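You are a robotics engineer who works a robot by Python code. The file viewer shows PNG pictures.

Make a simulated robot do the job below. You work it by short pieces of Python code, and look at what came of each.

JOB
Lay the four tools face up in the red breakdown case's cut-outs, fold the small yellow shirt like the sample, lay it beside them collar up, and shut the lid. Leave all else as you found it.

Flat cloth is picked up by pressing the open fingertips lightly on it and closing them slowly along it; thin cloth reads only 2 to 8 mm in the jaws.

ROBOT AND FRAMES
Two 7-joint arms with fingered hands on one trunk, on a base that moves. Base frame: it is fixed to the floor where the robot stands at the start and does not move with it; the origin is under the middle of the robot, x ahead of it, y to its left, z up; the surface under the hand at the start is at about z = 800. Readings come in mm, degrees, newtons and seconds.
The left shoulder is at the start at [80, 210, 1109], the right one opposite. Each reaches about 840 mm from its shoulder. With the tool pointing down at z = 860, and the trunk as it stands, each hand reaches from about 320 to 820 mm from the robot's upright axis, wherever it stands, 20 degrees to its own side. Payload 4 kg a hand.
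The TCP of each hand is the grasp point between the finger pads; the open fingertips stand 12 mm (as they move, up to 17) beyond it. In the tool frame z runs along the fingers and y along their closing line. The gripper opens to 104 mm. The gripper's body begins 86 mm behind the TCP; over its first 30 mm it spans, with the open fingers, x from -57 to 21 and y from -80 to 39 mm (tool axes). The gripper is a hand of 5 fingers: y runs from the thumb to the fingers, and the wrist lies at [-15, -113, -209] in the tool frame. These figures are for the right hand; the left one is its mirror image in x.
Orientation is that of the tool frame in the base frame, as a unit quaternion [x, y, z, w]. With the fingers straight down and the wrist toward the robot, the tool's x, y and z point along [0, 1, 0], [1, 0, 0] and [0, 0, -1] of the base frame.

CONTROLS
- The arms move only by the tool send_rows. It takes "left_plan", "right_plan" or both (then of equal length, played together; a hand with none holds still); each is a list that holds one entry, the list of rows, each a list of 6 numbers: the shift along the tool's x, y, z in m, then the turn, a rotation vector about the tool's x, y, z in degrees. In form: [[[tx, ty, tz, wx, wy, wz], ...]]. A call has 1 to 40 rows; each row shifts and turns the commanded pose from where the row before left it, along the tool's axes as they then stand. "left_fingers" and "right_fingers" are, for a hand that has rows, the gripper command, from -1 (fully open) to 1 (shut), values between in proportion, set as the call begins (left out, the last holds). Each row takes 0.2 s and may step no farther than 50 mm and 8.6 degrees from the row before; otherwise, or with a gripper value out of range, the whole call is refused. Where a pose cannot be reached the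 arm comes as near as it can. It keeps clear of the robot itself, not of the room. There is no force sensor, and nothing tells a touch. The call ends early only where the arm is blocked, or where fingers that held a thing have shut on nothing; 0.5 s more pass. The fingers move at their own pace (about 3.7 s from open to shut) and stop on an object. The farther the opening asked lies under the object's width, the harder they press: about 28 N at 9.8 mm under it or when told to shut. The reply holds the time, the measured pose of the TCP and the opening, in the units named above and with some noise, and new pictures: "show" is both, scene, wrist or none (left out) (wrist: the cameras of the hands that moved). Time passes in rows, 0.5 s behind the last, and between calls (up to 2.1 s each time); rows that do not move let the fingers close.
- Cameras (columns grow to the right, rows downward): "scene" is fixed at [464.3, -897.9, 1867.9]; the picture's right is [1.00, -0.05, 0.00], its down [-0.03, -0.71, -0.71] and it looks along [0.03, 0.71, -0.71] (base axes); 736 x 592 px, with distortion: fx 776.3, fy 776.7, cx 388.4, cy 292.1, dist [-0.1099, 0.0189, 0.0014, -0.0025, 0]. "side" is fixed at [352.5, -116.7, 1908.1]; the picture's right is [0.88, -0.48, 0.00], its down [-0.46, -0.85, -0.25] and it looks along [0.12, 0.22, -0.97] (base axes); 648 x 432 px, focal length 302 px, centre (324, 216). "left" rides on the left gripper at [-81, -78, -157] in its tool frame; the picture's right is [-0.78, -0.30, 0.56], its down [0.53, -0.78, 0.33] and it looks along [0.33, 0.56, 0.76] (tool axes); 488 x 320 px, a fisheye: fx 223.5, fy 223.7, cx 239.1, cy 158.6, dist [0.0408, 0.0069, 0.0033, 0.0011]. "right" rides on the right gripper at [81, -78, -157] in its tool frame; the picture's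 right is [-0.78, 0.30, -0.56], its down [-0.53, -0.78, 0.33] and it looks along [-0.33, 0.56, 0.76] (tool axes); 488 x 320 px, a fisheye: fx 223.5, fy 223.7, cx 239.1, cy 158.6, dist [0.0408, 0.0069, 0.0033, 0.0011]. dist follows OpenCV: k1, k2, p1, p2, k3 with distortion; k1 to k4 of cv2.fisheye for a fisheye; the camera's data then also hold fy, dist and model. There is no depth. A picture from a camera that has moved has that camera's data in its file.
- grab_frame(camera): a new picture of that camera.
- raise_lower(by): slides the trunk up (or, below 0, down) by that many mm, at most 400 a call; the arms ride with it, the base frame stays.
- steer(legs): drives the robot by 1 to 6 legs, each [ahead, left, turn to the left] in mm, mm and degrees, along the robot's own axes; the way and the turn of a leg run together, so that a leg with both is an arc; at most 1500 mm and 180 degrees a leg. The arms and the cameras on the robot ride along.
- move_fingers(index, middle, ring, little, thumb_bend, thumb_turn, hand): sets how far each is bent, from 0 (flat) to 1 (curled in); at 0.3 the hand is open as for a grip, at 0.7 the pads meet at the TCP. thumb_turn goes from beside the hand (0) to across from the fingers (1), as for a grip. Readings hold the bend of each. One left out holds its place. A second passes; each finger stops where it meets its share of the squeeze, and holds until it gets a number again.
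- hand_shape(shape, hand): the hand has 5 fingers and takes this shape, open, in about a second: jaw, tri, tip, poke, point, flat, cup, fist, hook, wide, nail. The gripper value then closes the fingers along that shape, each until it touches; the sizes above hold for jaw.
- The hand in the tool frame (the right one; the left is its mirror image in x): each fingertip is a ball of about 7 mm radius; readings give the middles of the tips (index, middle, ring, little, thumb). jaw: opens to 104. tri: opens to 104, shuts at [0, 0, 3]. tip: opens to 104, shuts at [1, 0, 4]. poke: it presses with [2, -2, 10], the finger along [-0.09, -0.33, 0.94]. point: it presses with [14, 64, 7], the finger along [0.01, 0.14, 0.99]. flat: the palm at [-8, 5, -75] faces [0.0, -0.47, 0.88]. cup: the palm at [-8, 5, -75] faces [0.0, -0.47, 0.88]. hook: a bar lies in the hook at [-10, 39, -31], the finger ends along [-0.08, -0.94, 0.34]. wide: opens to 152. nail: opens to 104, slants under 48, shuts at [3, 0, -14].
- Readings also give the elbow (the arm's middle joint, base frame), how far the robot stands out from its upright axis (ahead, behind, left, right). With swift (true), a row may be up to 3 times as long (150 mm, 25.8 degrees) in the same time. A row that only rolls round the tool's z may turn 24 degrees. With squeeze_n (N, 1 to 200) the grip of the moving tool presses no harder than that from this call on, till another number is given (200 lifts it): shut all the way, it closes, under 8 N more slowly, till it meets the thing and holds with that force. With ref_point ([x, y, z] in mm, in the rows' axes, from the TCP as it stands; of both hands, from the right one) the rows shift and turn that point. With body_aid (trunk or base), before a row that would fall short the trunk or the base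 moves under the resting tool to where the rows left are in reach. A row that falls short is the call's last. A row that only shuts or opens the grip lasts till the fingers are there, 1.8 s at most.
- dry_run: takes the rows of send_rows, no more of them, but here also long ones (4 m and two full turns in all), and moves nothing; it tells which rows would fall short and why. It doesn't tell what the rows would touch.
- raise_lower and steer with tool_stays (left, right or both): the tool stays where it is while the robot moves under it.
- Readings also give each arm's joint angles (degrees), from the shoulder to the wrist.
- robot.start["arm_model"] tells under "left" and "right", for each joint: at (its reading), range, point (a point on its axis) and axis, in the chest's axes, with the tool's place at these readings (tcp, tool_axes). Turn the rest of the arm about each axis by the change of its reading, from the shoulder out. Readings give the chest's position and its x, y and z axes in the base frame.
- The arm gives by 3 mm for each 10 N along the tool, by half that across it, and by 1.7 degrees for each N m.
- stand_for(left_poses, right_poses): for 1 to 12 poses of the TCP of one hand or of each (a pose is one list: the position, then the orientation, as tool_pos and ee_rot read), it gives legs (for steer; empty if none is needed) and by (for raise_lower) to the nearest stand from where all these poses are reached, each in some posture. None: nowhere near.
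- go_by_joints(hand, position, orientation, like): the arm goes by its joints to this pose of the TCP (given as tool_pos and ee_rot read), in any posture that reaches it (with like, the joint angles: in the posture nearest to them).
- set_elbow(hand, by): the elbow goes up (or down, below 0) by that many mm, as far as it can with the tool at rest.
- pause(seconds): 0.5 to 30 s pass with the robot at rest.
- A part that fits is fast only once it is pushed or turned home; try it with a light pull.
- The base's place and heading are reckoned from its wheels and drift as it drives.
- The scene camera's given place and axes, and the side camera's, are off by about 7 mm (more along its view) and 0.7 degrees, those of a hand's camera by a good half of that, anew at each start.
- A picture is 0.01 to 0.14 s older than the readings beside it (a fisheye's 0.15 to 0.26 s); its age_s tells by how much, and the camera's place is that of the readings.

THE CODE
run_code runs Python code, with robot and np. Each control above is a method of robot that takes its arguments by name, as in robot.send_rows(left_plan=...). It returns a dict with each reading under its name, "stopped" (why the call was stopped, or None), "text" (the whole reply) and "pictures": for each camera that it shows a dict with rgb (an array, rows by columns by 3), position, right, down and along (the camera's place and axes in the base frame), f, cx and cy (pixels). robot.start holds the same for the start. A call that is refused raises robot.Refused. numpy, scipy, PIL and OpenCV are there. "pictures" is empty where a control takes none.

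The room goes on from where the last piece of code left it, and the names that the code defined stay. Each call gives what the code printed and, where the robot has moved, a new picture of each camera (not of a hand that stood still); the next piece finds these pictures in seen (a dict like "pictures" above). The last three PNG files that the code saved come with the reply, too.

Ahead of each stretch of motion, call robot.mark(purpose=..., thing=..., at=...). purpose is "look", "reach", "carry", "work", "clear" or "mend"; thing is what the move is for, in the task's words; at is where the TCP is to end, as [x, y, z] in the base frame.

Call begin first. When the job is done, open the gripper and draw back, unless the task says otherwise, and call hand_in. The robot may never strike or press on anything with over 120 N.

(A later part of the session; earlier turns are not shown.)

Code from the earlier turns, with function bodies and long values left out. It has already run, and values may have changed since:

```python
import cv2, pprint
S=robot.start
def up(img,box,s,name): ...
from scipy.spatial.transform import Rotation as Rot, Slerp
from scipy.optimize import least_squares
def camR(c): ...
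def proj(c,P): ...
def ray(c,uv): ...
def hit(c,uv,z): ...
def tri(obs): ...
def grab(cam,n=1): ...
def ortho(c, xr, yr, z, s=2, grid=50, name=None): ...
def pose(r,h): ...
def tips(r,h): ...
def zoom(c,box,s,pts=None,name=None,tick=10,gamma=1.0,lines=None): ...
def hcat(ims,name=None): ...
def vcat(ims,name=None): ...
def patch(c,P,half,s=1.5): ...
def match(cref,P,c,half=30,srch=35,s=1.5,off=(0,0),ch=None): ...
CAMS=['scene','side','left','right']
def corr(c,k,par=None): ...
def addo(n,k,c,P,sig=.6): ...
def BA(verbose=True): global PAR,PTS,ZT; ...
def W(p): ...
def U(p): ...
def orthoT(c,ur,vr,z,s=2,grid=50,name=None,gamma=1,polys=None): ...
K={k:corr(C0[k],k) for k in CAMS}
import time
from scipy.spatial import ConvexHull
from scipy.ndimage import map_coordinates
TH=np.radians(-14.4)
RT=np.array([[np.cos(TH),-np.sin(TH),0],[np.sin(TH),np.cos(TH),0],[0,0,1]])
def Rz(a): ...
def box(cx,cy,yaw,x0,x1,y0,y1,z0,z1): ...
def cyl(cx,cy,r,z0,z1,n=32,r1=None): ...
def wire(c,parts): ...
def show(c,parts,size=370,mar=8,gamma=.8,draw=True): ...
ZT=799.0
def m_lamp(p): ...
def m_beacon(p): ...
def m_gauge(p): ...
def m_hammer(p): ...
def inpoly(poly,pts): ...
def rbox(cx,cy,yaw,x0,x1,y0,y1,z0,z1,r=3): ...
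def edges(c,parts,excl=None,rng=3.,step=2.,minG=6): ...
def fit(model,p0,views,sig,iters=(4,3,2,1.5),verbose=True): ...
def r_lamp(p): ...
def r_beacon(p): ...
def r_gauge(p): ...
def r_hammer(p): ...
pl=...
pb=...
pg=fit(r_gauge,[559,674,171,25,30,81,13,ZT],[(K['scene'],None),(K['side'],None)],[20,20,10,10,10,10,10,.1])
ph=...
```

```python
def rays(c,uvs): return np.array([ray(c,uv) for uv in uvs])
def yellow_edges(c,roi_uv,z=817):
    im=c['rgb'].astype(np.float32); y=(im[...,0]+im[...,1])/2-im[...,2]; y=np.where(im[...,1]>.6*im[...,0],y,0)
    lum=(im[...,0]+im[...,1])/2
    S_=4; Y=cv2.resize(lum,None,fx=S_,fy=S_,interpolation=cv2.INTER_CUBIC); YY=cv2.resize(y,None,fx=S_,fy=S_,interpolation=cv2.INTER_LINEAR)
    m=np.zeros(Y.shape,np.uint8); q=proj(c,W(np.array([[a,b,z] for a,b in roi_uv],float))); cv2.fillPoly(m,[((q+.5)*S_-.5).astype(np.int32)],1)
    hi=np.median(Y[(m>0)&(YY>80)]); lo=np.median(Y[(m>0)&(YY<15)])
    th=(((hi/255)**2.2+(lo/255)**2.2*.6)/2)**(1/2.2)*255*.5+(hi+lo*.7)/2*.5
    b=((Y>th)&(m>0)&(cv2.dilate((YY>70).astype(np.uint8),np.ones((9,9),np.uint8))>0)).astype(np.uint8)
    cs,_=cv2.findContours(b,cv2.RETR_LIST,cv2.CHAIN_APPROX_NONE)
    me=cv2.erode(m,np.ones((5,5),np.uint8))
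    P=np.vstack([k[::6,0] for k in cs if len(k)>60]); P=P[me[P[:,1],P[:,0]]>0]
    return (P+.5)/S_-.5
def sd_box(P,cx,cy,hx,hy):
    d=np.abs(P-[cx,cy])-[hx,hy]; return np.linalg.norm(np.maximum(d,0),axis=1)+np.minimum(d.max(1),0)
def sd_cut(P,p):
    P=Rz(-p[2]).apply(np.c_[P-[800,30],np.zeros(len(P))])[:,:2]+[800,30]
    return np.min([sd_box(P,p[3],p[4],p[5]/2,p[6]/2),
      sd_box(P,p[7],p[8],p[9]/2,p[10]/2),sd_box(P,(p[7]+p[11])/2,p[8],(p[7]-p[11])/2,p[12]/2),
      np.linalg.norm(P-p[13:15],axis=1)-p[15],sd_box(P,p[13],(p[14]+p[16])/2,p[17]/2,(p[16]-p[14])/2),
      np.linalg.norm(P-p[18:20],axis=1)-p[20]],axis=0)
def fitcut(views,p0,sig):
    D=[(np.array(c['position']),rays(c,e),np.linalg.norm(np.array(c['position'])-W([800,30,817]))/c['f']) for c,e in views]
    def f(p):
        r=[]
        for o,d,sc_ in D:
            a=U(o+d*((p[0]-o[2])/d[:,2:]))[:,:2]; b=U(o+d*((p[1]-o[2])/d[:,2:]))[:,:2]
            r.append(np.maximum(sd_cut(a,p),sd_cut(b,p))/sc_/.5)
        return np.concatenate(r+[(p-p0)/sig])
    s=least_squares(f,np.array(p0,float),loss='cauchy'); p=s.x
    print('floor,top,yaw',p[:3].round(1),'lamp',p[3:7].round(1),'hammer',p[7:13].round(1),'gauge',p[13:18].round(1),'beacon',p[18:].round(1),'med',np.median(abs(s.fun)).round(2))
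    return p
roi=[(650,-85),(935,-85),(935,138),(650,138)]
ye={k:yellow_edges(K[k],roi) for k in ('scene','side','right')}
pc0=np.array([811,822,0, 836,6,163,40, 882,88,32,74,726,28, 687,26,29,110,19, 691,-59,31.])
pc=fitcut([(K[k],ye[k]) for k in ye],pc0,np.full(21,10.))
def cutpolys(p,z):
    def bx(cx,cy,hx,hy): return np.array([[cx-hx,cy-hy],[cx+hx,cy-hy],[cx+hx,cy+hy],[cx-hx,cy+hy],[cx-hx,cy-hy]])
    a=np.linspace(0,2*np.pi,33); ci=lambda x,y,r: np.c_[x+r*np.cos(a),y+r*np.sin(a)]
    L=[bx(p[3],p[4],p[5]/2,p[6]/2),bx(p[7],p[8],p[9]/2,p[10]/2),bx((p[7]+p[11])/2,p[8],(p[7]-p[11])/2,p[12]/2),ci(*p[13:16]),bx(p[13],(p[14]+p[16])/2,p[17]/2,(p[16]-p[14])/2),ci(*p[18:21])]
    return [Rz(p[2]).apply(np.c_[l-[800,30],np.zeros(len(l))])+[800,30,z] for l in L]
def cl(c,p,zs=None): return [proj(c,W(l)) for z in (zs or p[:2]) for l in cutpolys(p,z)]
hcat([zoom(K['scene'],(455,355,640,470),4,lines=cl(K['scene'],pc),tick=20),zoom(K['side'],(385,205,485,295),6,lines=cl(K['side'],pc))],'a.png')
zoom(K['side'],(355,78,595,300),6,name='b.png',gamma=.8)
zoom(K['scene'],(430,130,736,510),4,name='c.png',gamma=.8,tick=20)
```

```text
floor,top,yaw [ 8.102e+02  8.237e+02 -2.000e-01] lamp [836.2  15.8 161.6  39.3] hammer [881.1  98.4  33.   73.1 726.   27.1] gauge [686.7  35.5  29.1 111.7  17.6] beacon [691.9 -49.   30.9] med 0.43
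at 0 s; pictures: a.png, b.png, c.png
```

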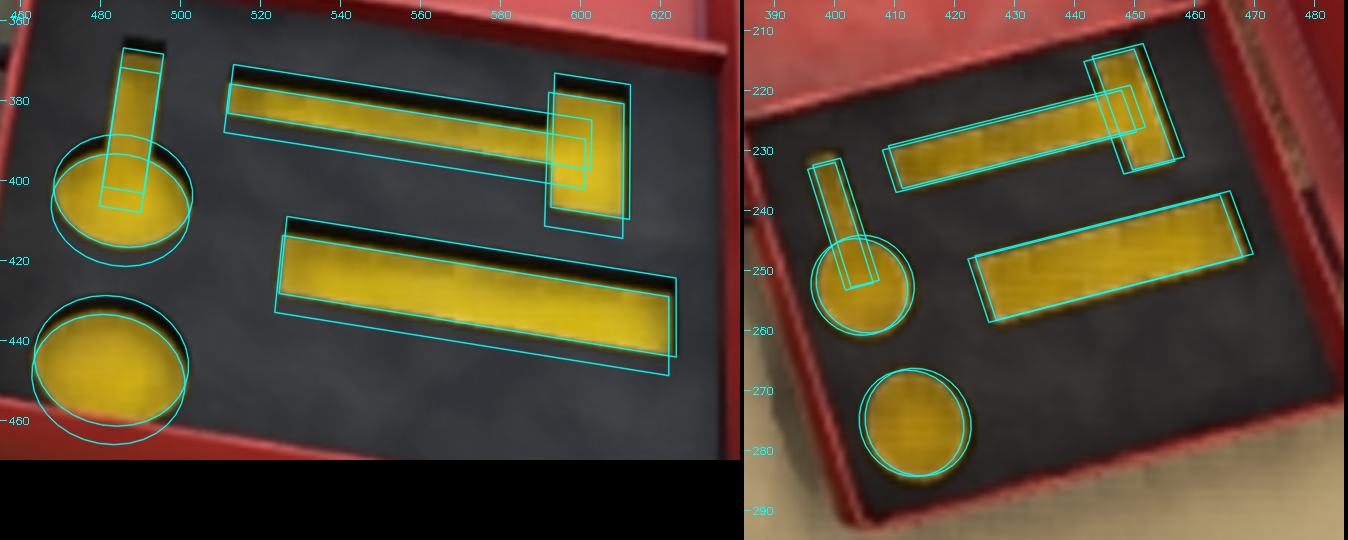

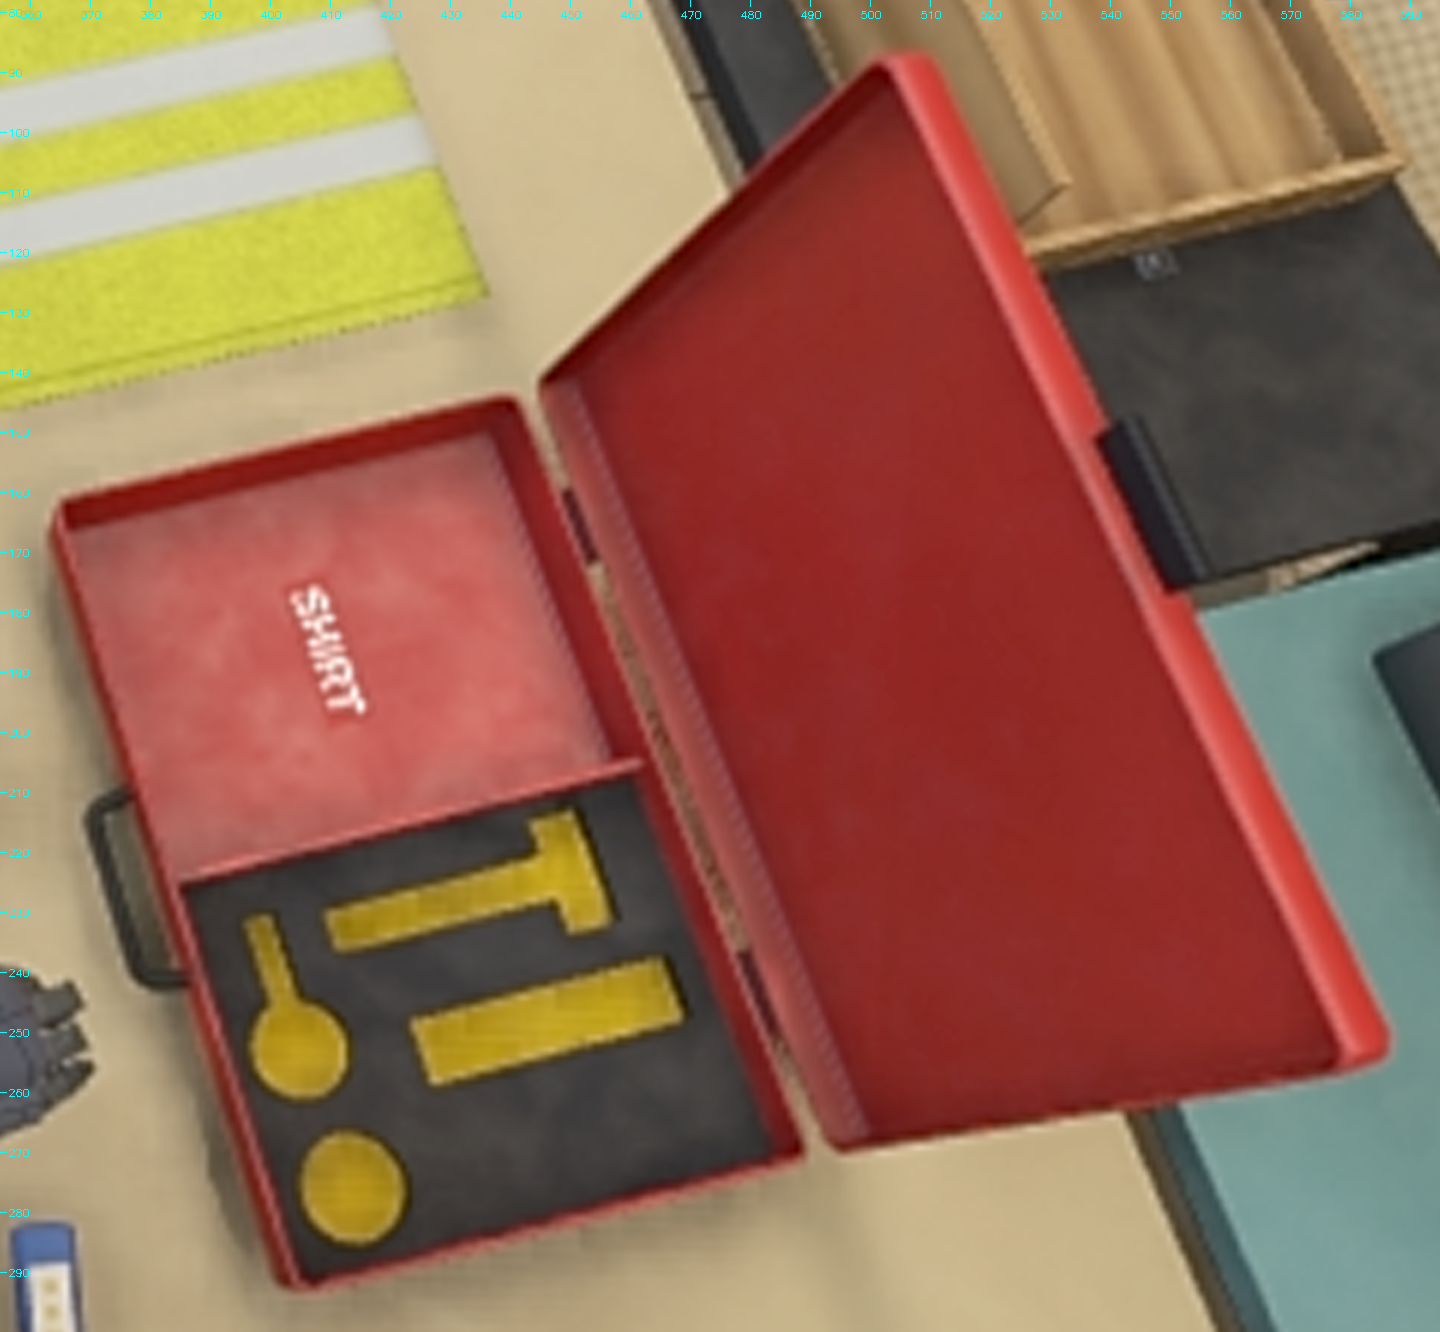

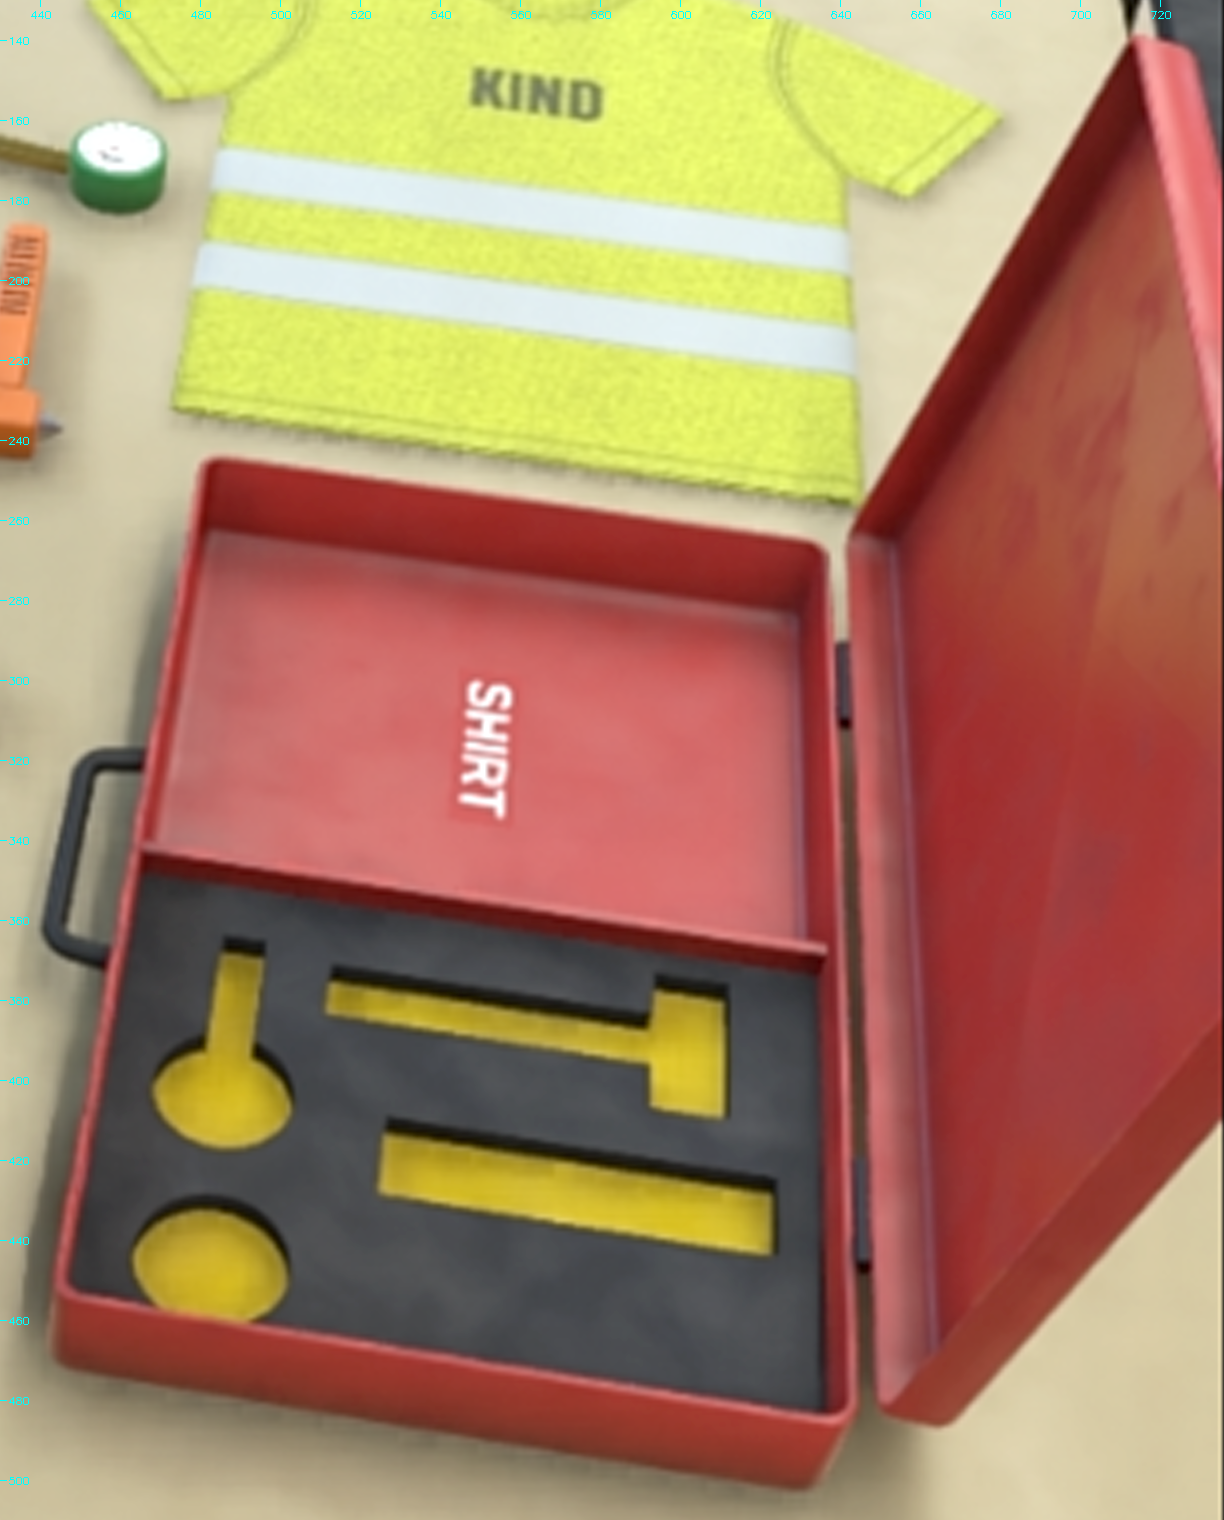

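```python
np.set_printoptions(suppress=True,precision=1,linewidth=160)
def sc_(x,y): return (430+x/4,130+y/4)
def si_(x,y): return (355+x/6,78+y/6)
for n,a,b in [('rimNL',(207,461),(54,505)),('rimFL',(825,546),(516,399)),('rimFR',(850,1416),(803,1158)),('rimNR',(60,1292),(282,1285)),
 ('divN',(143,848),(178,880)),('divF',(826,947),(641,763)),('lidHL',(849,538),(540,381)),('lidHR',(882,1412),(834,1150)),('lidTL',(1135,38),(882,60)),('lidTLo',(1188,50),(930,55)),
 ('hingeL',(843,725),(596,562)),('hingeR',(862,1160),(742,950)),('handleL',(88,762),(93,808)),('handleR',(55,945),(143,978)),('floorFL',(797,612),(488,432))]:
    P,e=tri([(K['scene'],sc_(*a)),(K['side'],si_(*b))]); print(n,U(P),e)
AM=S['arm_model']
def fk(h,q,full=False):
    m=AM[h]; R=np.eye(3); t=np.zeros(3); pts=[]; axs=[]
    for a,p,d in zip(m['axis'],m['point'],np.array(q)-m['at']):
        a=np.array(a)/np.linalg.norm(a); p=np.array(p); pts.append(R@p+t); axs.append(R@a)
        Rj=Rot.from_rotvec(a*np.radians(d)).as_matrix(); t=R@(p-Rj@p)+t; R=R@Rj
    P=R@np.array(m['tcp'])+t; Rt=R@np.array(m['tool_axes']).T
    return (P,Rt,np.array(pts),np.array(axs)) if full else (P,Rt)
def Rdown(yaw,tilt=0,roll=0):
    # tool frame in table axes: yaw = direction of tool y; tilt>0 leans the fingers toward +y(tool) 
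    return Rz(yaw)*Rot.from_matrix(np.array([[0,1,0],[1,0,0],[0,0,-1.]]))*Rot.from_euler('x',-tilt,degrees=True)*Rot.from_euler('y',roll,degrees=True)
def ik(h,P,R,q0=None,n=80):
    lim=np.array(AM[h]['range']); q=np.array(AM[h]['at'] if q0 is None else q0,float); mid=lim.mean(1); hw=(lim[:,1]-lim[:,0])/2
    for i in range(n):
        p,Rt,pts,axs=fk(h,q,True); e=np.r_[(P-p)/200,Rot.from_matrix(R@Rt.T).as_rotvec()]
        J=np.vstack([np.cross(axs,p-pts).T/200,axs.T]); Ji=J.T@np.linalg.inv(J@J.T+1e-3*np.eye(6))
        z=(q-mid)/hw; g=-np.sign(z)*np.abs(z)**7*.25*(i<n-12)
        dq=Ji@e+(np.eye(7)-Ji@J)@g; dq*=min(1,.3/np.abs(dq).max()); q=np.clip(q+np.degrees(dq),lim[:,0],lim[:,1])
    p,Rt,pts,axs=fk(h,q,True); err=np.linalg.norm(P-p)+100*np.linalg.norm(Rot.from_matrix(R@Rt.T).as_rotvec())
    return q,err,np.min(np.minimum(q-lim[:,0],lim[:,1]-q)),pts[3]
def test(h,stand,Pt,Rt_,q0=None):
    u,v,hd,dz=stand; Rb=Rz(hd); P=Rb.inv().apply(np.array(Pt,float)-[u,v,1109+dz]); R=(Rb.inv()*Rt_).as_matrix()
    return ik(h,P,R,q0)
print(Rdown(0,20).apply([0,0,1]))
jobs=[('right','lampP',(497,-101,822),-11),('right','lampT',(836,16,834),90),('right','beaP',(524,250,835),0),('right','beaT',(692,-49,848),45),
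 ('right','hamP',(523,490,822),2),('right','hamT',(836,98,834),90),('left','gauP',(557,675,822),25),('left','gauT',(687,35,834),-57)]
for st in [(0,0,14.4,0),(200,100,0,100),(200,200,0,100),(230,150,20,100),(230,250,0,100),(230,250,0,200)]:
    print(st)
    for h,n,P,y in jobs:
        q,e,m,el=test(h,st,P,Rdown(y)); print('  ',n,q.round(0),round(e,1),round(m),el.round(0))
```

```text
rimNL [635.5 395.7 849.6] [1.1 1.1]
rimFL [937.8 391.1 854.1] [1. 1.]
rimFR [935.3 -96.9 857.5] [1.7 1.7]
rimNR [632.  -90.5 844.2] [3.7 3.7]
divN [638.9 146.5 842.7] [1.9 1.9]
divF [935.5 147.6 841.9] [0.3 0.3]
lidHL [950.7 395.5 859.7] [1.8 1.8]
lidHR [947.3 -97.1 865.8] [0.4 0.4]
lidTL [1002.1  395.3 1155.7] [0.2 0.2]
lidTLo [1024.2  391.6 1156.1] [0.3 0.3]
hingeL [945.3 273.1 854.4] [1.8 1.8]
hingeR [943.6  23.6 858.5] [0.3 0.3]
handleL [606.3 205.1 828.4] [1. 1.]
handleR [606.6  97.5 825.9] [0.4 0.4]
floorFL [934.7 390.1 810.1] [0.1 0.1]
[ 0.3  0.  -0.9]
(0, 0, 14.4, 0)
   lampP [-67.  51.  85. 117. -45. -74. -16.] 0.0 30 [ 149.   10. -191.]
   lampT [ 32. 100.  59.   2. -25. -60. -78.] 499.8 0 [ 338. -356.   41.]
   beaP [-65.  65.  56.  56. -71. -71.  36.] 0.0 42 [ 177.   38. -135.]
   beaT [-20.  74.  74.  60. -34. -81. -68.] 0.0 34 [341. -96. -89.]
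   hamP [-40. 101.  37.   2. -82. -64.  97.] 419.0 0 [299. -12.  41.]
   hamT [ 26. 100.  59.   2. -25. -55. -72.] 522.0 0 [ 352. -327.   44.]
   gauP [-107.  -66.  108.   41.   66.  -52.    2.] 308.8 0 [ 139.  474. -127.]
   gauT [-107.  -66.   95.   90.   66.  -56.    7.] 595.8 0 [ 139.  476. -122.]
(200, 100, 0, 100)
   lampP [-84.  71. 147. 132.   6. -54. -79.] 2.4 0 [ 95.  77. -82.]
   lampT [  -4.   72.   55.    7.  -16.  -79. -100.] 0.0 5 [ 358. -175. -104.]
   beaP [-73.  22.   5.  87. -36. -93.  61.] 0.0 22 [ 104. -119. -285.]
   beaT [-48.  45.  81.  95.  -8. -94. -80.] 0.0 21 [ 204.  -44. -216.]
   hamP [-71.  81.  36.   2. -81. -66.  98.] 187.7 0 [162.  70. -64.]
   hamT [ -7.  75.  54.   2. -17. -69. -92.] 61.0 0 [ 361. -159.  -86.]
   gauP [-70. -43. 103.  85.  47. -59.  -9.] 0.0 23 [  -9.  390. -223.]
   gauT [-107.  -40.   90.  102.   36.  -62.    9.] 351.3 0 [ 116.  399. -229.]
(200, 200, 0, 100)
   lampP [-53.  56. 138. 129.   3. -80. -90.] 0.0 9 [ 222.    3. -154.]
   lampT [  10.   75.   55.    2.  -18.  -81. -106.] 44.4 0 [ 363. -245.  -89.]
   beaP [-103.   96.  135.  107.  -60.   -9.  -25.] 0.0 4 [-2. 75. 45.]
   beaT [ -29.   55.   88.   90.  -19. -100. -100.] 0.0 15 [ 283.  -74. -172.]
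   hamP [-80.  47.  13.  48. -44. -81.  70.] 0.0 27 [ 108.   -8. -220.]
   hamT [  -3.   72.   55.    7.  -16.  -81. -101.] 0.0 5 [ 359. -183. -104.]
   gauP [-58. -29.  91. 104.  31. -66.  -1.] 0.0 37 [ -16.  323. -261.]
   gauT [-107.  -34.   90.  105.   20.  -69.   25.] 480.8 0 [ 108.  374. -249.]
(230, 150, 20, 100)
   lampP [  -5.   59.  147.  136.   10. -103. -128.] 78.0 0 [ 343. -177. -138.]
   lampT [  -1.   66.   85.   57.  -37. -103. -125.] 0.0 12 [ 350. -187. -125.]
   beaP [-105.   95.  136.  111. -111.  -12.   43.] 0.0 2 [-15.  71.  40.]
   beaT [  -4.   10.   54.  110.   29. -104.  -66.] 0.0 11 [ 117. -193. -298.]
   hamP [-81.  48.  35.  50. -61. -82.  74.] 0.0 26 [  99.    1. -211.]
   hamT [ -11.   61.   78.   59.  -27. -101. -114.] 0.0 14 [ 331. -141. -146.]
   gauP [-95. -42.  96.  92.  37. -59.   8.] 0.0 12 [  76.  409. -223.]
   gauT [-107.  -21.   90.  110.   14.  -72.   12.] 537.8 0 [  91.  316. -280.]
(230, 250, 0, 100)
   lampP [-35.  49. 134. 127.   3. -94. -98.] 0.0 13 [ 265.  -65. -184.]
   lampT [   5.   68.   57.   20.  -19.  -95. -114.] 0.0 18 [ 352. -220. -123.]
   beaP [-105.   96.  140.  118.  -12.  -14.  -71.] 0.0 2 [-13.  71.  49.]
   beaT [ -21.   62.   95.   91.  -28. -103. -115.] 0.0 12 [ 319.  -99. -140.]
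   hamP [-77.  35.   0.  67. -36. -90.  71.] 0.0 25 [ 113.  -61. -258.]
   hamT [  -8.   65.   60.   29.  -17.  -94. -109.] 0.0 21 [ 341. -159. -135.]
   gauP [-28. -18.  67. 115.  23. -70.  -9.] 0.0 32 [ -20.  239. -282.]
   gauT [-107.  -25.   90.  109.    8.  -75.   30.] 527.3 0 [  96.  336. -271.]
(230, 250, 0, 200)
   lampP [ -34.   46.  144.  109.   10.  -80. -109.] 0.0 3 [ 260.  -75. -196.]
   lampT [  23.   71.   50.    2.  -18.  -69. -114.] 193.1 0 [ 341. -306. -111.]
   beaP [-105.   77.  146.  102.    6.  -13.  -76.] 0.0 1 [-11.  71. -50.]
   beaT [-13.  25.  62.  78.  15. -92. -91.] 0.0 23 [ 192. -167. -275.]
   hamP [-76.  32.  -2.  51. -36. -76.  82.] 0.0 31 [ 114.  -72. -264.]
   hamT [   9.   66.   52.    2.  -15.  -69. -109.] 92.0 0 [ 347. -240. -131.]
   gauP [-21. -22.  53.  99.  23. -49.  -9.] 0.0 44 [ -41.  238. -274.]
   gauT [-107.  -16.   90.   91.    4.  -55.   20.] 497.0 0 [  83.  293. -288.]
at 0 s; pictures: none, as the robot has not moved
```

```python
def rodr(a,t):
    c,s=np.cos(t),np.sin(t); x,y,z=a; C=1-c
    return np.array([[c+x*x*C,x*y*C-z*s,x*z*C+y*s],[y*x*C+z*s,c+y*y*C,y*z*C-x*s],[z*x*C-y*s,z*y*C+x*s,c+z*z*C]])
AMn={h:(np.array(AM[h]['axis'])/np.linalg.norm(AM[h]['axis'],axis=1)[:,None],np.array(AM[h]['point']),np.array(AM[h]['at']),np.array(AM[h]['tcp']),np.array(AM[h]['tool_axes']).T) for h in AM}
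def fk(h,q,full=False):
    A,Pp,at,tcp,ta=AMn[h]; R=np.eye(3); t=np.zeros(3); pts=np.zeros((7,3)); axs=np.zeros((7,3)); d=np.radians(np.array(q)-at)
    for i in range(7):
        p=Pp[i]; pts[i]=R@p+t; axs[i]=R@A[i]; R=R@rodr(A[i],d[i]); t=pts[i]-R@p
    return (R@tcp+t,R@ta,pts,axs) if full else (R@tcp+t,R@ta)
def ik(h,P,R,q0=None,n=45):
    lim=np.array(AM[h]['range']); q=np.array(AM[h]['at'] if q0 is None else q0,float); mid=lim.mean(1); hw=(lim[:,1]-lim[:,0])/2
    for i in range(n):
        p,Rt,pts,axs=fk(h,q,True); e=np.r_[(P-p)/200,cv2.Rodrigues(R@Rt.T)[0].ravel()]
        J=np.vstack([np.cross(axs,p-pts).T/200,axs.T]); Ji=J.T@np.linalg.inv(J@J.T+1e-3*np.eye(6))
        z=(q-mid)/hw; g=-np.sign(z)*np.abs(z)**7*.3*(i<n-8)
        dq=Ji@e+(np.eye(7)-Ji@J)@g; dq*=min(1,.35/np.abs(dq).max()); q=np.clip(q+np.degrees(dq),lim[:,0],lim[:,1])
    p,Rt,pts,axs=fk(h,q,True); err=np.linalg.norm(P-p)+100*np.linalg.norm(cv2.Rodrigues(R@Rt.T)[0])
    return q,err,np.min(np.minimum(q-lim[:,0],lim[:,1]-q)),pts[3]
rng_=np.random.default_rng(0)
for h,sg in (('right',-1),('left',1)):
    print(h)
    for i in range(14):
        q0=[rng_.uniform(0,70),rng_.uniform(10,80),rng_.uniform(-90,90),90,rng_.uniform(-90,90),rng_.uniform(-90,90),rng_.uniform(-90,90)]
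        q,e,m,el=ik(h,np.array([520,sg*170,-350.]),Rdown(-sg*20).as_matrix(),q0,70)
        if e<1: print(q.round(0),round(m),el.round(0))
```

```text
right
[  18.   20.  -20.   97. -163.   80.  165.] 1 [ 157. -244. -288.]
[ 55.  66. -99.  97.  46. -52.  33.] 48 [ 220. -448. -120.]
[-45.  84. 115.  97. 140.  62.  86.] 24 [277.  13. -20.]
[ 39.  26. -49.  97.  24. -76.  -5.] 39 [ 161. -298. -276.]
[-52.  50.  86.  97. -18. -79. -61.] 36 [ 204.  -19. -194.]
[ 44.  28. -56.  97.  26. -75.  -2.] 40 [ 163. -315. -269.]
[  50.   83. -114.   97. -130.   38. -130.] 33 [ 258. -451.  -29.]
[ 13.  20. -14.  97.  16. -80. -16.] 35 [ 157. -235. -289.]
[ 54.  41. -77.  97.  35. -68.  11.] 47 [ 178. -381. -228.]
code12:17: RuntimeWarning: divide by zero encountered in scalar divide
  dq=Ji@e+(np.eye(7)-Ji@J)@g; dq*=min(1,.35/np.abs(dq).max()); q=np.clip(q+np.degrees(dq),lim[:,0],lim[:,1])
[  17.   20.  -19.   97. -163.   80.  165.] 1 [ 157. -243. -288.]
[  54.   71. -104.   97.   47.  -48.   38.] 43 [ 232. -453.  -92.]
[  19.   20.  -21.   97. -163.   80.  166.] 1 [ 157. -246. -288.]
left
[ 13.  19. -13.  97.  16. -80. -17.] 35 [ 157.  232. -289.]
[  55.   66. -100.   97.   46.  -51.   32.] 47 [ 219.  447. -116.]
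[-50.  42.  77.  97. -12. -82. -54.] 33 [ 191.   46. -226.]
[ 56.  64. -98.  97.  46. -52.  31.] 49 [ 215.  444. -125.]
[  50.   83. -114.   97. -130.   38. -131.] 33 [256. 449. -26.]
[-50.  44.  79.  97. -13. -81. -56.] 34 [ 194.   39. -219.]
[ 56.  55. -91.  97.  42. -59.  23.] 50 [ 198.  425. -169.]
[  55.   66. -100.   97.   46.  -51.   32.] 47 [ 218.  446. -118.]
[  50.   83. -114.   97. -130.   38. -131.] 33 [256. 449. -27.]
[ 56.  61. -96.  97.  44. -55.  28.] 50 [ 209.  439. -141.]
[ 55.  43. -79.  97.  36. -66.  12.] 49 [ 179.  386. -220.]
[ 44.  28. -55.  97.  26. -75.  -3.] 40 [ 161.  312. -269.]
[  5.  19.  -4.  97.  14. -81. -19.] 34 [ 157.  217. -289.]
at 0 s; pictures: none, as the robot has not moved
```

```python
NAT=np.array([50,45,-75,97,35,-65,12.])
jobs=[('right','lampT',(836,16,838),90),('right','beaP',(524,250,835),20),('right','beaT',(692,-49,848),45),
 ('right','hamP',(523,490,822),2),('right','hamT',(836,98,838),90),('left','gauP',(557,675,822),25),('left','gauT',(687,35,838),-57),
 ('left','beaPl',(524,250,835),-20),('left','beaTl',(692,-49,848),-20),('left','hamPl',(523,490,822),2),('left','hamTl',(836,98,838),90),('right','gauPr',(557,675,822),110),('right','gauTr',(687,35,838),28)]
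def score(h,st,P,y,R=None):
    q,e,m,el=test(h,st,P,Rdown(y) if R is None else R,NAT)
    if e>1: return -min(e,999)
    return min(m,q[3]-15)
t0=time.time()
print([j[1] for j in jobs])
for st in [(u,v,hd,dz) for u in (230,300) for v in (150,250,330) for hd in (-15,0,20) for dz in (50,150)]:
    print(st,[int(score(h,st,P,y)) for h,n,P,y in jobs])
print(time.time()-t0)
```

```text
['lampT', 'beaP', 'beaT', 'hamP', 'hamT', 'gauP', 'gauT', 'beaPl', 'beaTl', 'hamPl', 'hamTl', 'gauPr', 'gauTr']
(230, 150, -15, 50) [-152, 19, 49, 5, -163, -91, 45, -5, 27, -141, 1, -268, 45]
(230, 150, -15, 150) [-114, 36, 58, -21, -215, -133, 57, -132, 40, -182, -188, -605, 57]
(230, 150, 0, 50) [22, 13, 38, 21, 21, 26, 50, 7, 35, 4, -192, -473, 36]
(230, 150, 0, 150) [4, 45, 33, 1, 4, 3, 60, 2, 46, -11, -230, -544, 41]
(230, 150, 20, 50) [35, 12, 13, 12, 39, 30, 50, 20, 36, 19, -380, -62, 14]
(230, 150, 20, 150) [35, 23, 11, 26, 37, 29, 39, 21, 23, 19, -470, -315, 18]
(230, 250, -15, 50) [-107, 22, 46, 18, -153, -62, 48, 10, 33, -97, -241, -364, 48]
(230, 250, -15, 150) [-276, 34, 55, 32, -121, -100, 58, 6, 35, -189, -318, -434, 58]
(230, 250, 0, 50) [14, 18, 29, 11, 21, 6, 53, 18, 27, 6, -376, -189, 33]
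(230, 250, 0, 150) [-11, 19, 26, 25, 3, 7, 42, 19, 13, -50, -464, -344, 24]
(230, 250, 20, 50) [28, 7, 8, 2, 34, 26, 30, 23, -11, 17, -570, 18, 7]
(230, 250, 20, 150) [25, 2, 2, 16, 34, 19, 16, 40, -252, 13, -563, -4, 9]
(230, 330, -15, 50) [-258, 18, 43, 12, -105, -23, 51, 22, 16, -88, -390, -53, 49]
(230, 330, -15, 150) [-342, 19, 48, 27, -271, -90, 40, 25, -3, -209, -471, -252, 51]
(230, 330, 0, 50) [-5, 9, 26, 6, 14, 12, 33, 15, -22, 7, -564, 19, 25]
(230, 330, 0, 150) [-89, 5, 26, 21, -10, 4, 20, 36, -41, -36, -550, -2, 19]
(230, 330, 20, 50) [23, -29, 7, 3, 29, 26, 0, 21, -202, 18, -665, 46, 12]
(230, 330, 20, 150) [8, -161, -42, 17, 25, 27, -79, 39, -266, 15, -683, 34, 5]
(300, 150, -15, 50) [28, 13, 40, 15, 27, -244, 35, -685, 18, -516, -9, -208, 34]
(300, 150, -15, 150) [13, 46, 46, -10, 11, -321, 46, -233, 32, -721, 5, -558, 45]
(300, 150, 0, 50) [37, 9, 22, 19, 42, -50, 44, 0, 26, -66, 0, -311, 22]
(300, 150, 0, 150) [37, 28, 21, 7, 37, -45, 56, -130, 39, -136, -195, -396, 26]
(300, 150, 20, 50) [34, 23, 4, 7, 41, 30, 51, 9, 36, 14, -330, -184, 10]
(300, 150, 20, 150) [35, 13, 5, 22, 46, 9, 57, 5, 41, 4, -325, -275, 3]
(300, 250, -15, 50) [22, 17, 41, 11, 27, -334, 41, -8, 25, -686, -61, -240, 34]
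(300, 250, -15, 150) [4, 20, 38, 25, 12, -509, 54, 1, 38, -535, -138, -254, 35]
(300, 250, 0, 50) [32, 8, 13, 4, 36, -4, 47, 8, 34, -116, -334, -9, 17]
(300, 250, 0, 150) [31, 11, 13, 19, 37, -38, 56, 10, 29, -236, -345, -166, 20]
(300, 250, 20, 50) [25, -32, -48, 0, 32, 14, 49, 20, 20, 7, -485, 30, 1]
(300, 250, 20, 150) [28, -3, -26, 11, 33, 15, 38, 23, 3, -33, -529, 14, 1]
(300, 330, -15, 50) [8, 9, 37, 6, 22, -604, 45, 5, 28, -373, -353, 17, 37]
(300, 330, -15, 150) [-66, 4, 37, 25, 5, -720, 52, 15, 14, -350, -363, -6, 30]
(300, 330, 0, 50) [26, 2, 13, 2, 32, 0, 48, 27, 4, -98, -411, 35, 5]
(300, 330, 0, 150) [19, -70, 8, 28, 31, -72, 36, 24, -144, -667, -457, 20, 15]
(300, 330, 20, 50) [22, -242, -80, -8, 25, 16, 27, 15, -137, 8, -589, 55, -48]
(300, 330, 20, 150) [26, -278, -50, 32, 28, 9, 12, 44, -321, -10, -507, 44, -26]
3.0948128700256348
at 0 s; pictures: none, as the robot has not moved
```

```python
DR=np.zeros(3)   # true base = Rz(DR[2]) about DRC * reading + DR[:2]
DRC=np.array([700.,0,0])
def r2t(P,dr=None):
    dr=DR if dr is None else dr; return Rz(dr[2]).apply(np.asarray(P,float)-DRC)+DRC+[dr[0],dr[1],0]
def t2r(P): return Rz(-DR[2]).apply(np.asarray(P,float)-DRC-[DR[0],DR[1],0])+DRC
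RTr=Rot.from_matrix(RT)
def toRead(P,R): return t2r(W(P)),Rz(-DR[2])*RTr*R
def tpose(h,r=None):
    p,R=pose(r or LAST,h); return U(r2t(p)),RTr.inv()*Rz(DR[2])*R
def ttips(h,r=None):
    p,R=tpose(h,r); return p+R.apply(np.array((r or LAST)[h+'_fingertips']))
def yawof(R): y=R.apply([0,1,0]); return np.degrees(np.arctan2(y[1],y[0]))
def drift(c,dr=None):
    dr=DR if dr is None else dr; d=dict(c); d['position']=r2t(c['position'],dr)
    for k in('right','down','along'): d[k]=Rz(dr[2]).apply(np.array(c[k],float))
    return d
def cam(k,n=4,raw=False):
    c=grab(k,n); 
    if raw: return c
    return corr(drift(c) if k in('left','right') else c,k)
LAST=S
def rep(r,hs=('left','right')):
    global LAST; LAST=r
    print('t',r['time_s'],'stopped',r['stopped'],'base',r['robot x, y, heading'],'chest z',r['chest position'][2])
    for h in hs:
        p,R=tpose(h); print(' ',h,p,'yaw %.1f'%yawof(R),'z',R.apply([0,0,1]).round(2).tolist(),'w',r[h+'_gripper_width'],'q',np.round(r[h+'_joint angles']).astype(int).tolist(),'el',U(r2t(r[h+'_elbow'])).round(0))
    return r
def G(w): return float(np.clip(1-w/52.,-1,1))
def dense(wps,blend=30,N=40):
    # wps: list of (P,R); returns function of s in [0,n-1] with rounded corners
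    Ps=np.array([w[0] for w in wps],float); n=len(wps); sl=Slerp(np.arange(n),Rot.concatenate([w[1] for w in wps]))
    s=np.linspace(0,n-1,(n-1)*N+1); P=np.stack([np.interp(s,np.arange(n),Ps[:,k]) for k in range(3)],-1)
    for i in range(1,n-1):
        La=np.linalg.norm(Ps[i]-Ps[i-1]); Lb=np.linalg.norm(Ps[i+1]-Ps[i])
        if La<1e-6 or Lb<1e-6 or blend<=0: continue
        fa=min(.5,blend/La); fb=min(.5,blend/Lb); A=Ps[i]+(Ps[i-1]-Ps[i])*fa; B=Ps[i]+(Ps[i+1]-Ps[i])*fb
        m=(s>=i-fa)&(s<=i+fb); t=np.where(s[m]<i,.5*(s[m]-i+fa)/fa,.5+.5*(s[m]-i)/fb)[:,None]
        P[m]=(1-t)**2*A+2*t*(1-t)*Ps[i]+t*t*B
    return s,P,sl
def plan(wp,v=36,w=7.5,blend=30,vend=None,start=None,nmin=1):
    # wp: {hand:[(P,R),...]} equal counts, table frame. returns {hand:[(P,R)...]} incl. start
    D={h:dense([(start or {}).get(h) or tpose(h)]+list(x),blend) for h,x in wp.items()}
    s=list(D.values())[0][0]; c=np.zeros(len(s)-1)
    for h,(s,P,sl) in D.items():
        R=sl(s); c=np.maximum(c,np.maximum(np.linalg.norm(np.diff(P,axis=0),axis=1)/v,np.degrees((R[:-1].inv()*R[1:]).magnitude())/w))
    cs=np.r_[0,np.cumsum(c+1e-9)]; Lc=cs[-1]; mid=(cs[1:]+cs[:-1])/2
    sp=np.minimum(1,np.minimum(np.sqrt(2*.45*(mid+.05)),np.sqrt(2*(vend or .3)*(Lc-mid+.03))))
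    T=np.r_[0,np.cumsum((c+1e-9)/sp)]; n=max(nmin,int(np.ceil(T[-1]))); sk=np.interp(np.linspace(0,T[-1],n+1),T,s)
    return {h:[(np.array([np.interp(k,s,P[:,j]) for j in range(3)]),sl(np.clip(k,0,s[-1]))) for k in sk] for h,(s,P,sl) in D.items()}
def rows_of(seq):
    return [[*(Ra.inv().apply(Pb-Pa)/1000).tolist(),*(Ra.inv()*Rb).as_rotvec(degrees=True).tolist()] for (Pa,Ra),(Pb,Rb) in zip(seq[:-1],seq[1:])]
CMD={}
def run(pl,fing=None,hold=0,dry=False,**kw):
    rows={h:rows_of(s)+[[0.]*6]*hold for h,s in pl.items()}; n=len(list(rows.values())[0])
    if dry:
        k=int(np.ceil(n/40)); r=robot.dry_run(**{h+'_plan':[rows_of(s[::k]+([s[-1]] if (len(s)-1)%k else []))[:40]] for h,s in pl.items()}); print(n,'rows:',r['text'][:600]); return r
    for i in range(0,n,40):
        a={h+'_plan':[x[i:i+40]] for h,x in rows.items()}
        if i==0:
            for h,g in (fing or {}).items(): a[h+'_fingers']=g
        r=robot.send_rows(**a,**kw)
        if r['stopped']: break
    for h,s in pl.items(): CMD[h]=s[-1]
    return rep(r,list(pl))
def go(h,wps,w_=None,hold=0,dry=False,kw=None,**k): return run(plan({h:wps},**k),None if w_ is None else {h:G(w_)},hold,dry,**(kw or {}))
def grip(ws,n=1,**kw):
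    a={}
    for h,w in ws.items(): a[h+'_plan']=[[[0.]*6]*n]; a[h+'_fingers']=G(w)
    r=rep(robot.send_rows(**a,**kw),list(ws))
    for h in ws: print('  tips',r[h+'_fingertips'],r[h+'_bend'])
    return r
def mark(pu,th,P): robot.mark(purpose=pu,thing=th,at=[round(float(x),1) for x in t2r(W(P))])
def joints(h,P,R,like=None):
    p,Rr=toRead(P,R); a=dict(hand=h,position=p.tolist(),orientation=Rr.as_quat().tolist())
    if like is not None: a['like']=[float(x) for x in like]
    return rep(robot.go_by_joints(**a),[h])
Rl=Rdown(pl[2]-90); Pl=np.array([pl[0],pl[1],0])+Rl.apply([4,0,0])
q,e,m,el=test('right',(0,0,14.4,0),Pl+[0,0,885],Rl,NAT); print(q,e,m,el)
print(test('right',(0,0,14.4,0),Pl+[0,0,824],Rl,q))
mark('reach','work lamp (tool)',Pl+[0,0,885])
r=joints('right',Pl+[0,0,885],Rl,q); print(r['text'])
```

```text
[ 53.1  86.8 -91.9 118.4  49.4 -90.5  90.7] 1.530555893832145e-13 24.45525210927147 [ 241.7 -463.4  -16. ]
(array([  53.1,   81. , -102.9,  116.3,   39. ,  -84.6,   94.9]), np.float64(1.1368683772161603e-13), np.float64(30.411275489193585), array([ 240.6, -461.1,  -42.7]))
t 5.4 stopped None base [-0.8, 3.3, 0.0] chest z 1109.3
  right [497.9 -97.3 884.9] yaw -11.3 z [-0.0, -0.0, -1.0] w 103.8 q [54, 83, -90, 119, 47, -93, 88] el [ 347. -389. 1075.]
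time_s: 5.4
left_tool_pos: [364.0, 316.9, 1000.4]
left_ee_rot: [0.71, 0.705, -0.004, -0.002]
left_gripper_width: 103.8
left_shape: jaw
left_bend: [0.3, 0.3, 0.3, 0.3, 0.3, 0.97]
left_fingertips: [[-5.7, 58.0, 3.7], [11.3, 59.4, 3.6], [28.4, 60.0, -0.2], [42.8, 57.3, -18.8], [0.3, -59.2, 2.4]]
left_joint angles: [-103.0, -66.6, 138.6, 126.7, 72.9, -111.4, 26.8]
left_elbow: [128.0, 475.0, 976.0]
right_tool_pos: [458.1, -218.1, 884.9]
right_ee_rot: [0.847, 0.532, -0.001, -0.001]
right_gripper_width: 103.8
right_shape: jaw
right_bend: [0.3, 0.3, 0.3, 0.3, 0.3, 0.97]
right_fingertips: [[5.7, 58.1, 3.4], [-11.2, 59.0, 4.5], [-28.1, 58.8, 0.1], [-41.9, 57.1, -18.4], [0.3, -58.5, 2.4]]
right_joint angles: [53.9, 83.4, -89.7, 119.2, 47.3, -93.2, 88.5]
right_elbow: [239.0, -463.0, 1075.0]
trunk travel left (down, up): [-484.0, 356.0]
robot x, y, heading: [-0.8, 3.3, 0.0]
stands out: [530.0, 270.0, 550.0, 530.0]
chest position: [2.2, 0.3, 1109.3]
chest axes: [[1.0, 0.0, -0.002], [0.0, 1.0, -0.0003], [0.002, 0.0003, 1.0]]
at 5 s; pictures: scene, right, side
```

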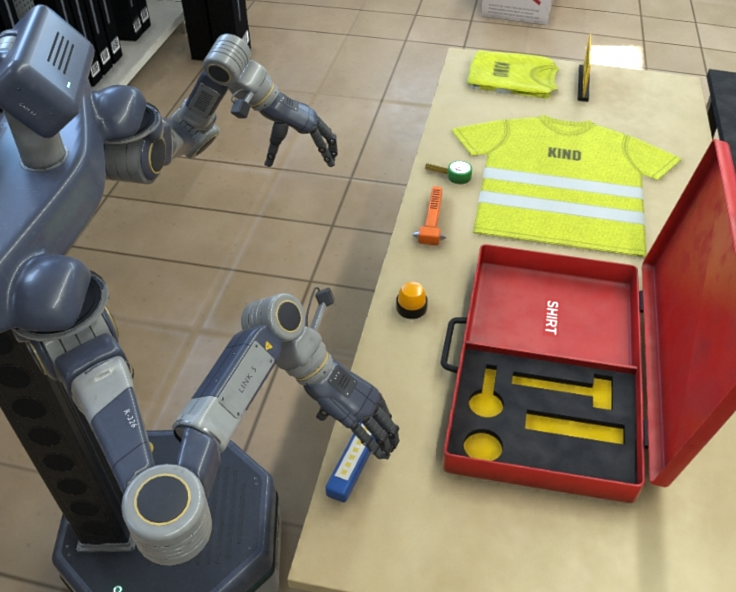

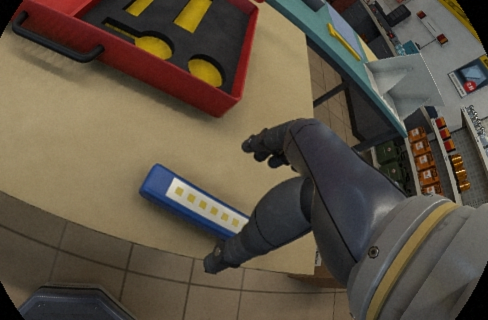

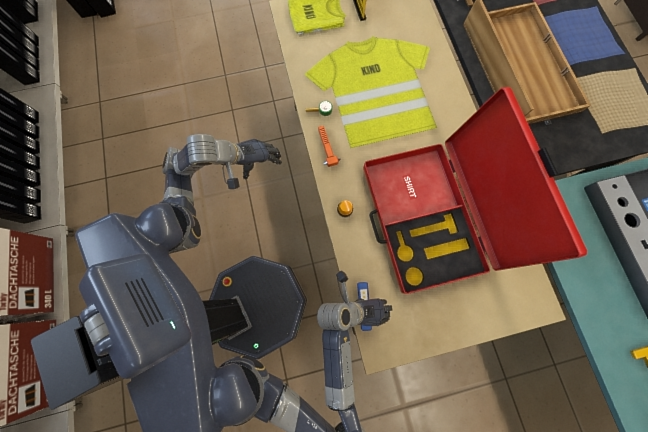

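```python
C1={k:grab(k,5) for k in ('scene','side','right')}
K1={k:corr(C1[k],k) for k in C1}
hcat([orthoT(c,(455,540),(-195,-5),827,4,10) for c in (K['scene'],K['side'])],None)
vcat([hcat([orthoT(c,(455,540),(-195,-5),827,3.8,10) for c in (K['scene'],K['side'])]),hcat([orthoT(c,(455,540),(-195,-5),827,3.8,10) for c in (K['right'],K1['right'])])],'a.png')
zoom(K1['right'],(0,0,300,130),5,lines=cl(K1['right'],pc),name='b.png',tick=20,gamma=.7)
T=tips(LAST,'right')
hcat([zoom(K1['scene'],(310,380,410,470),7,proj(K1['scene'],T),gamma=.7),zoom(K1['side'],(325,265,400,340),9,proj(K1['side'],T),gamma=.7)],'c.png')
```

```text
at 5 s; pictures: a.png, b.png, c.png
```

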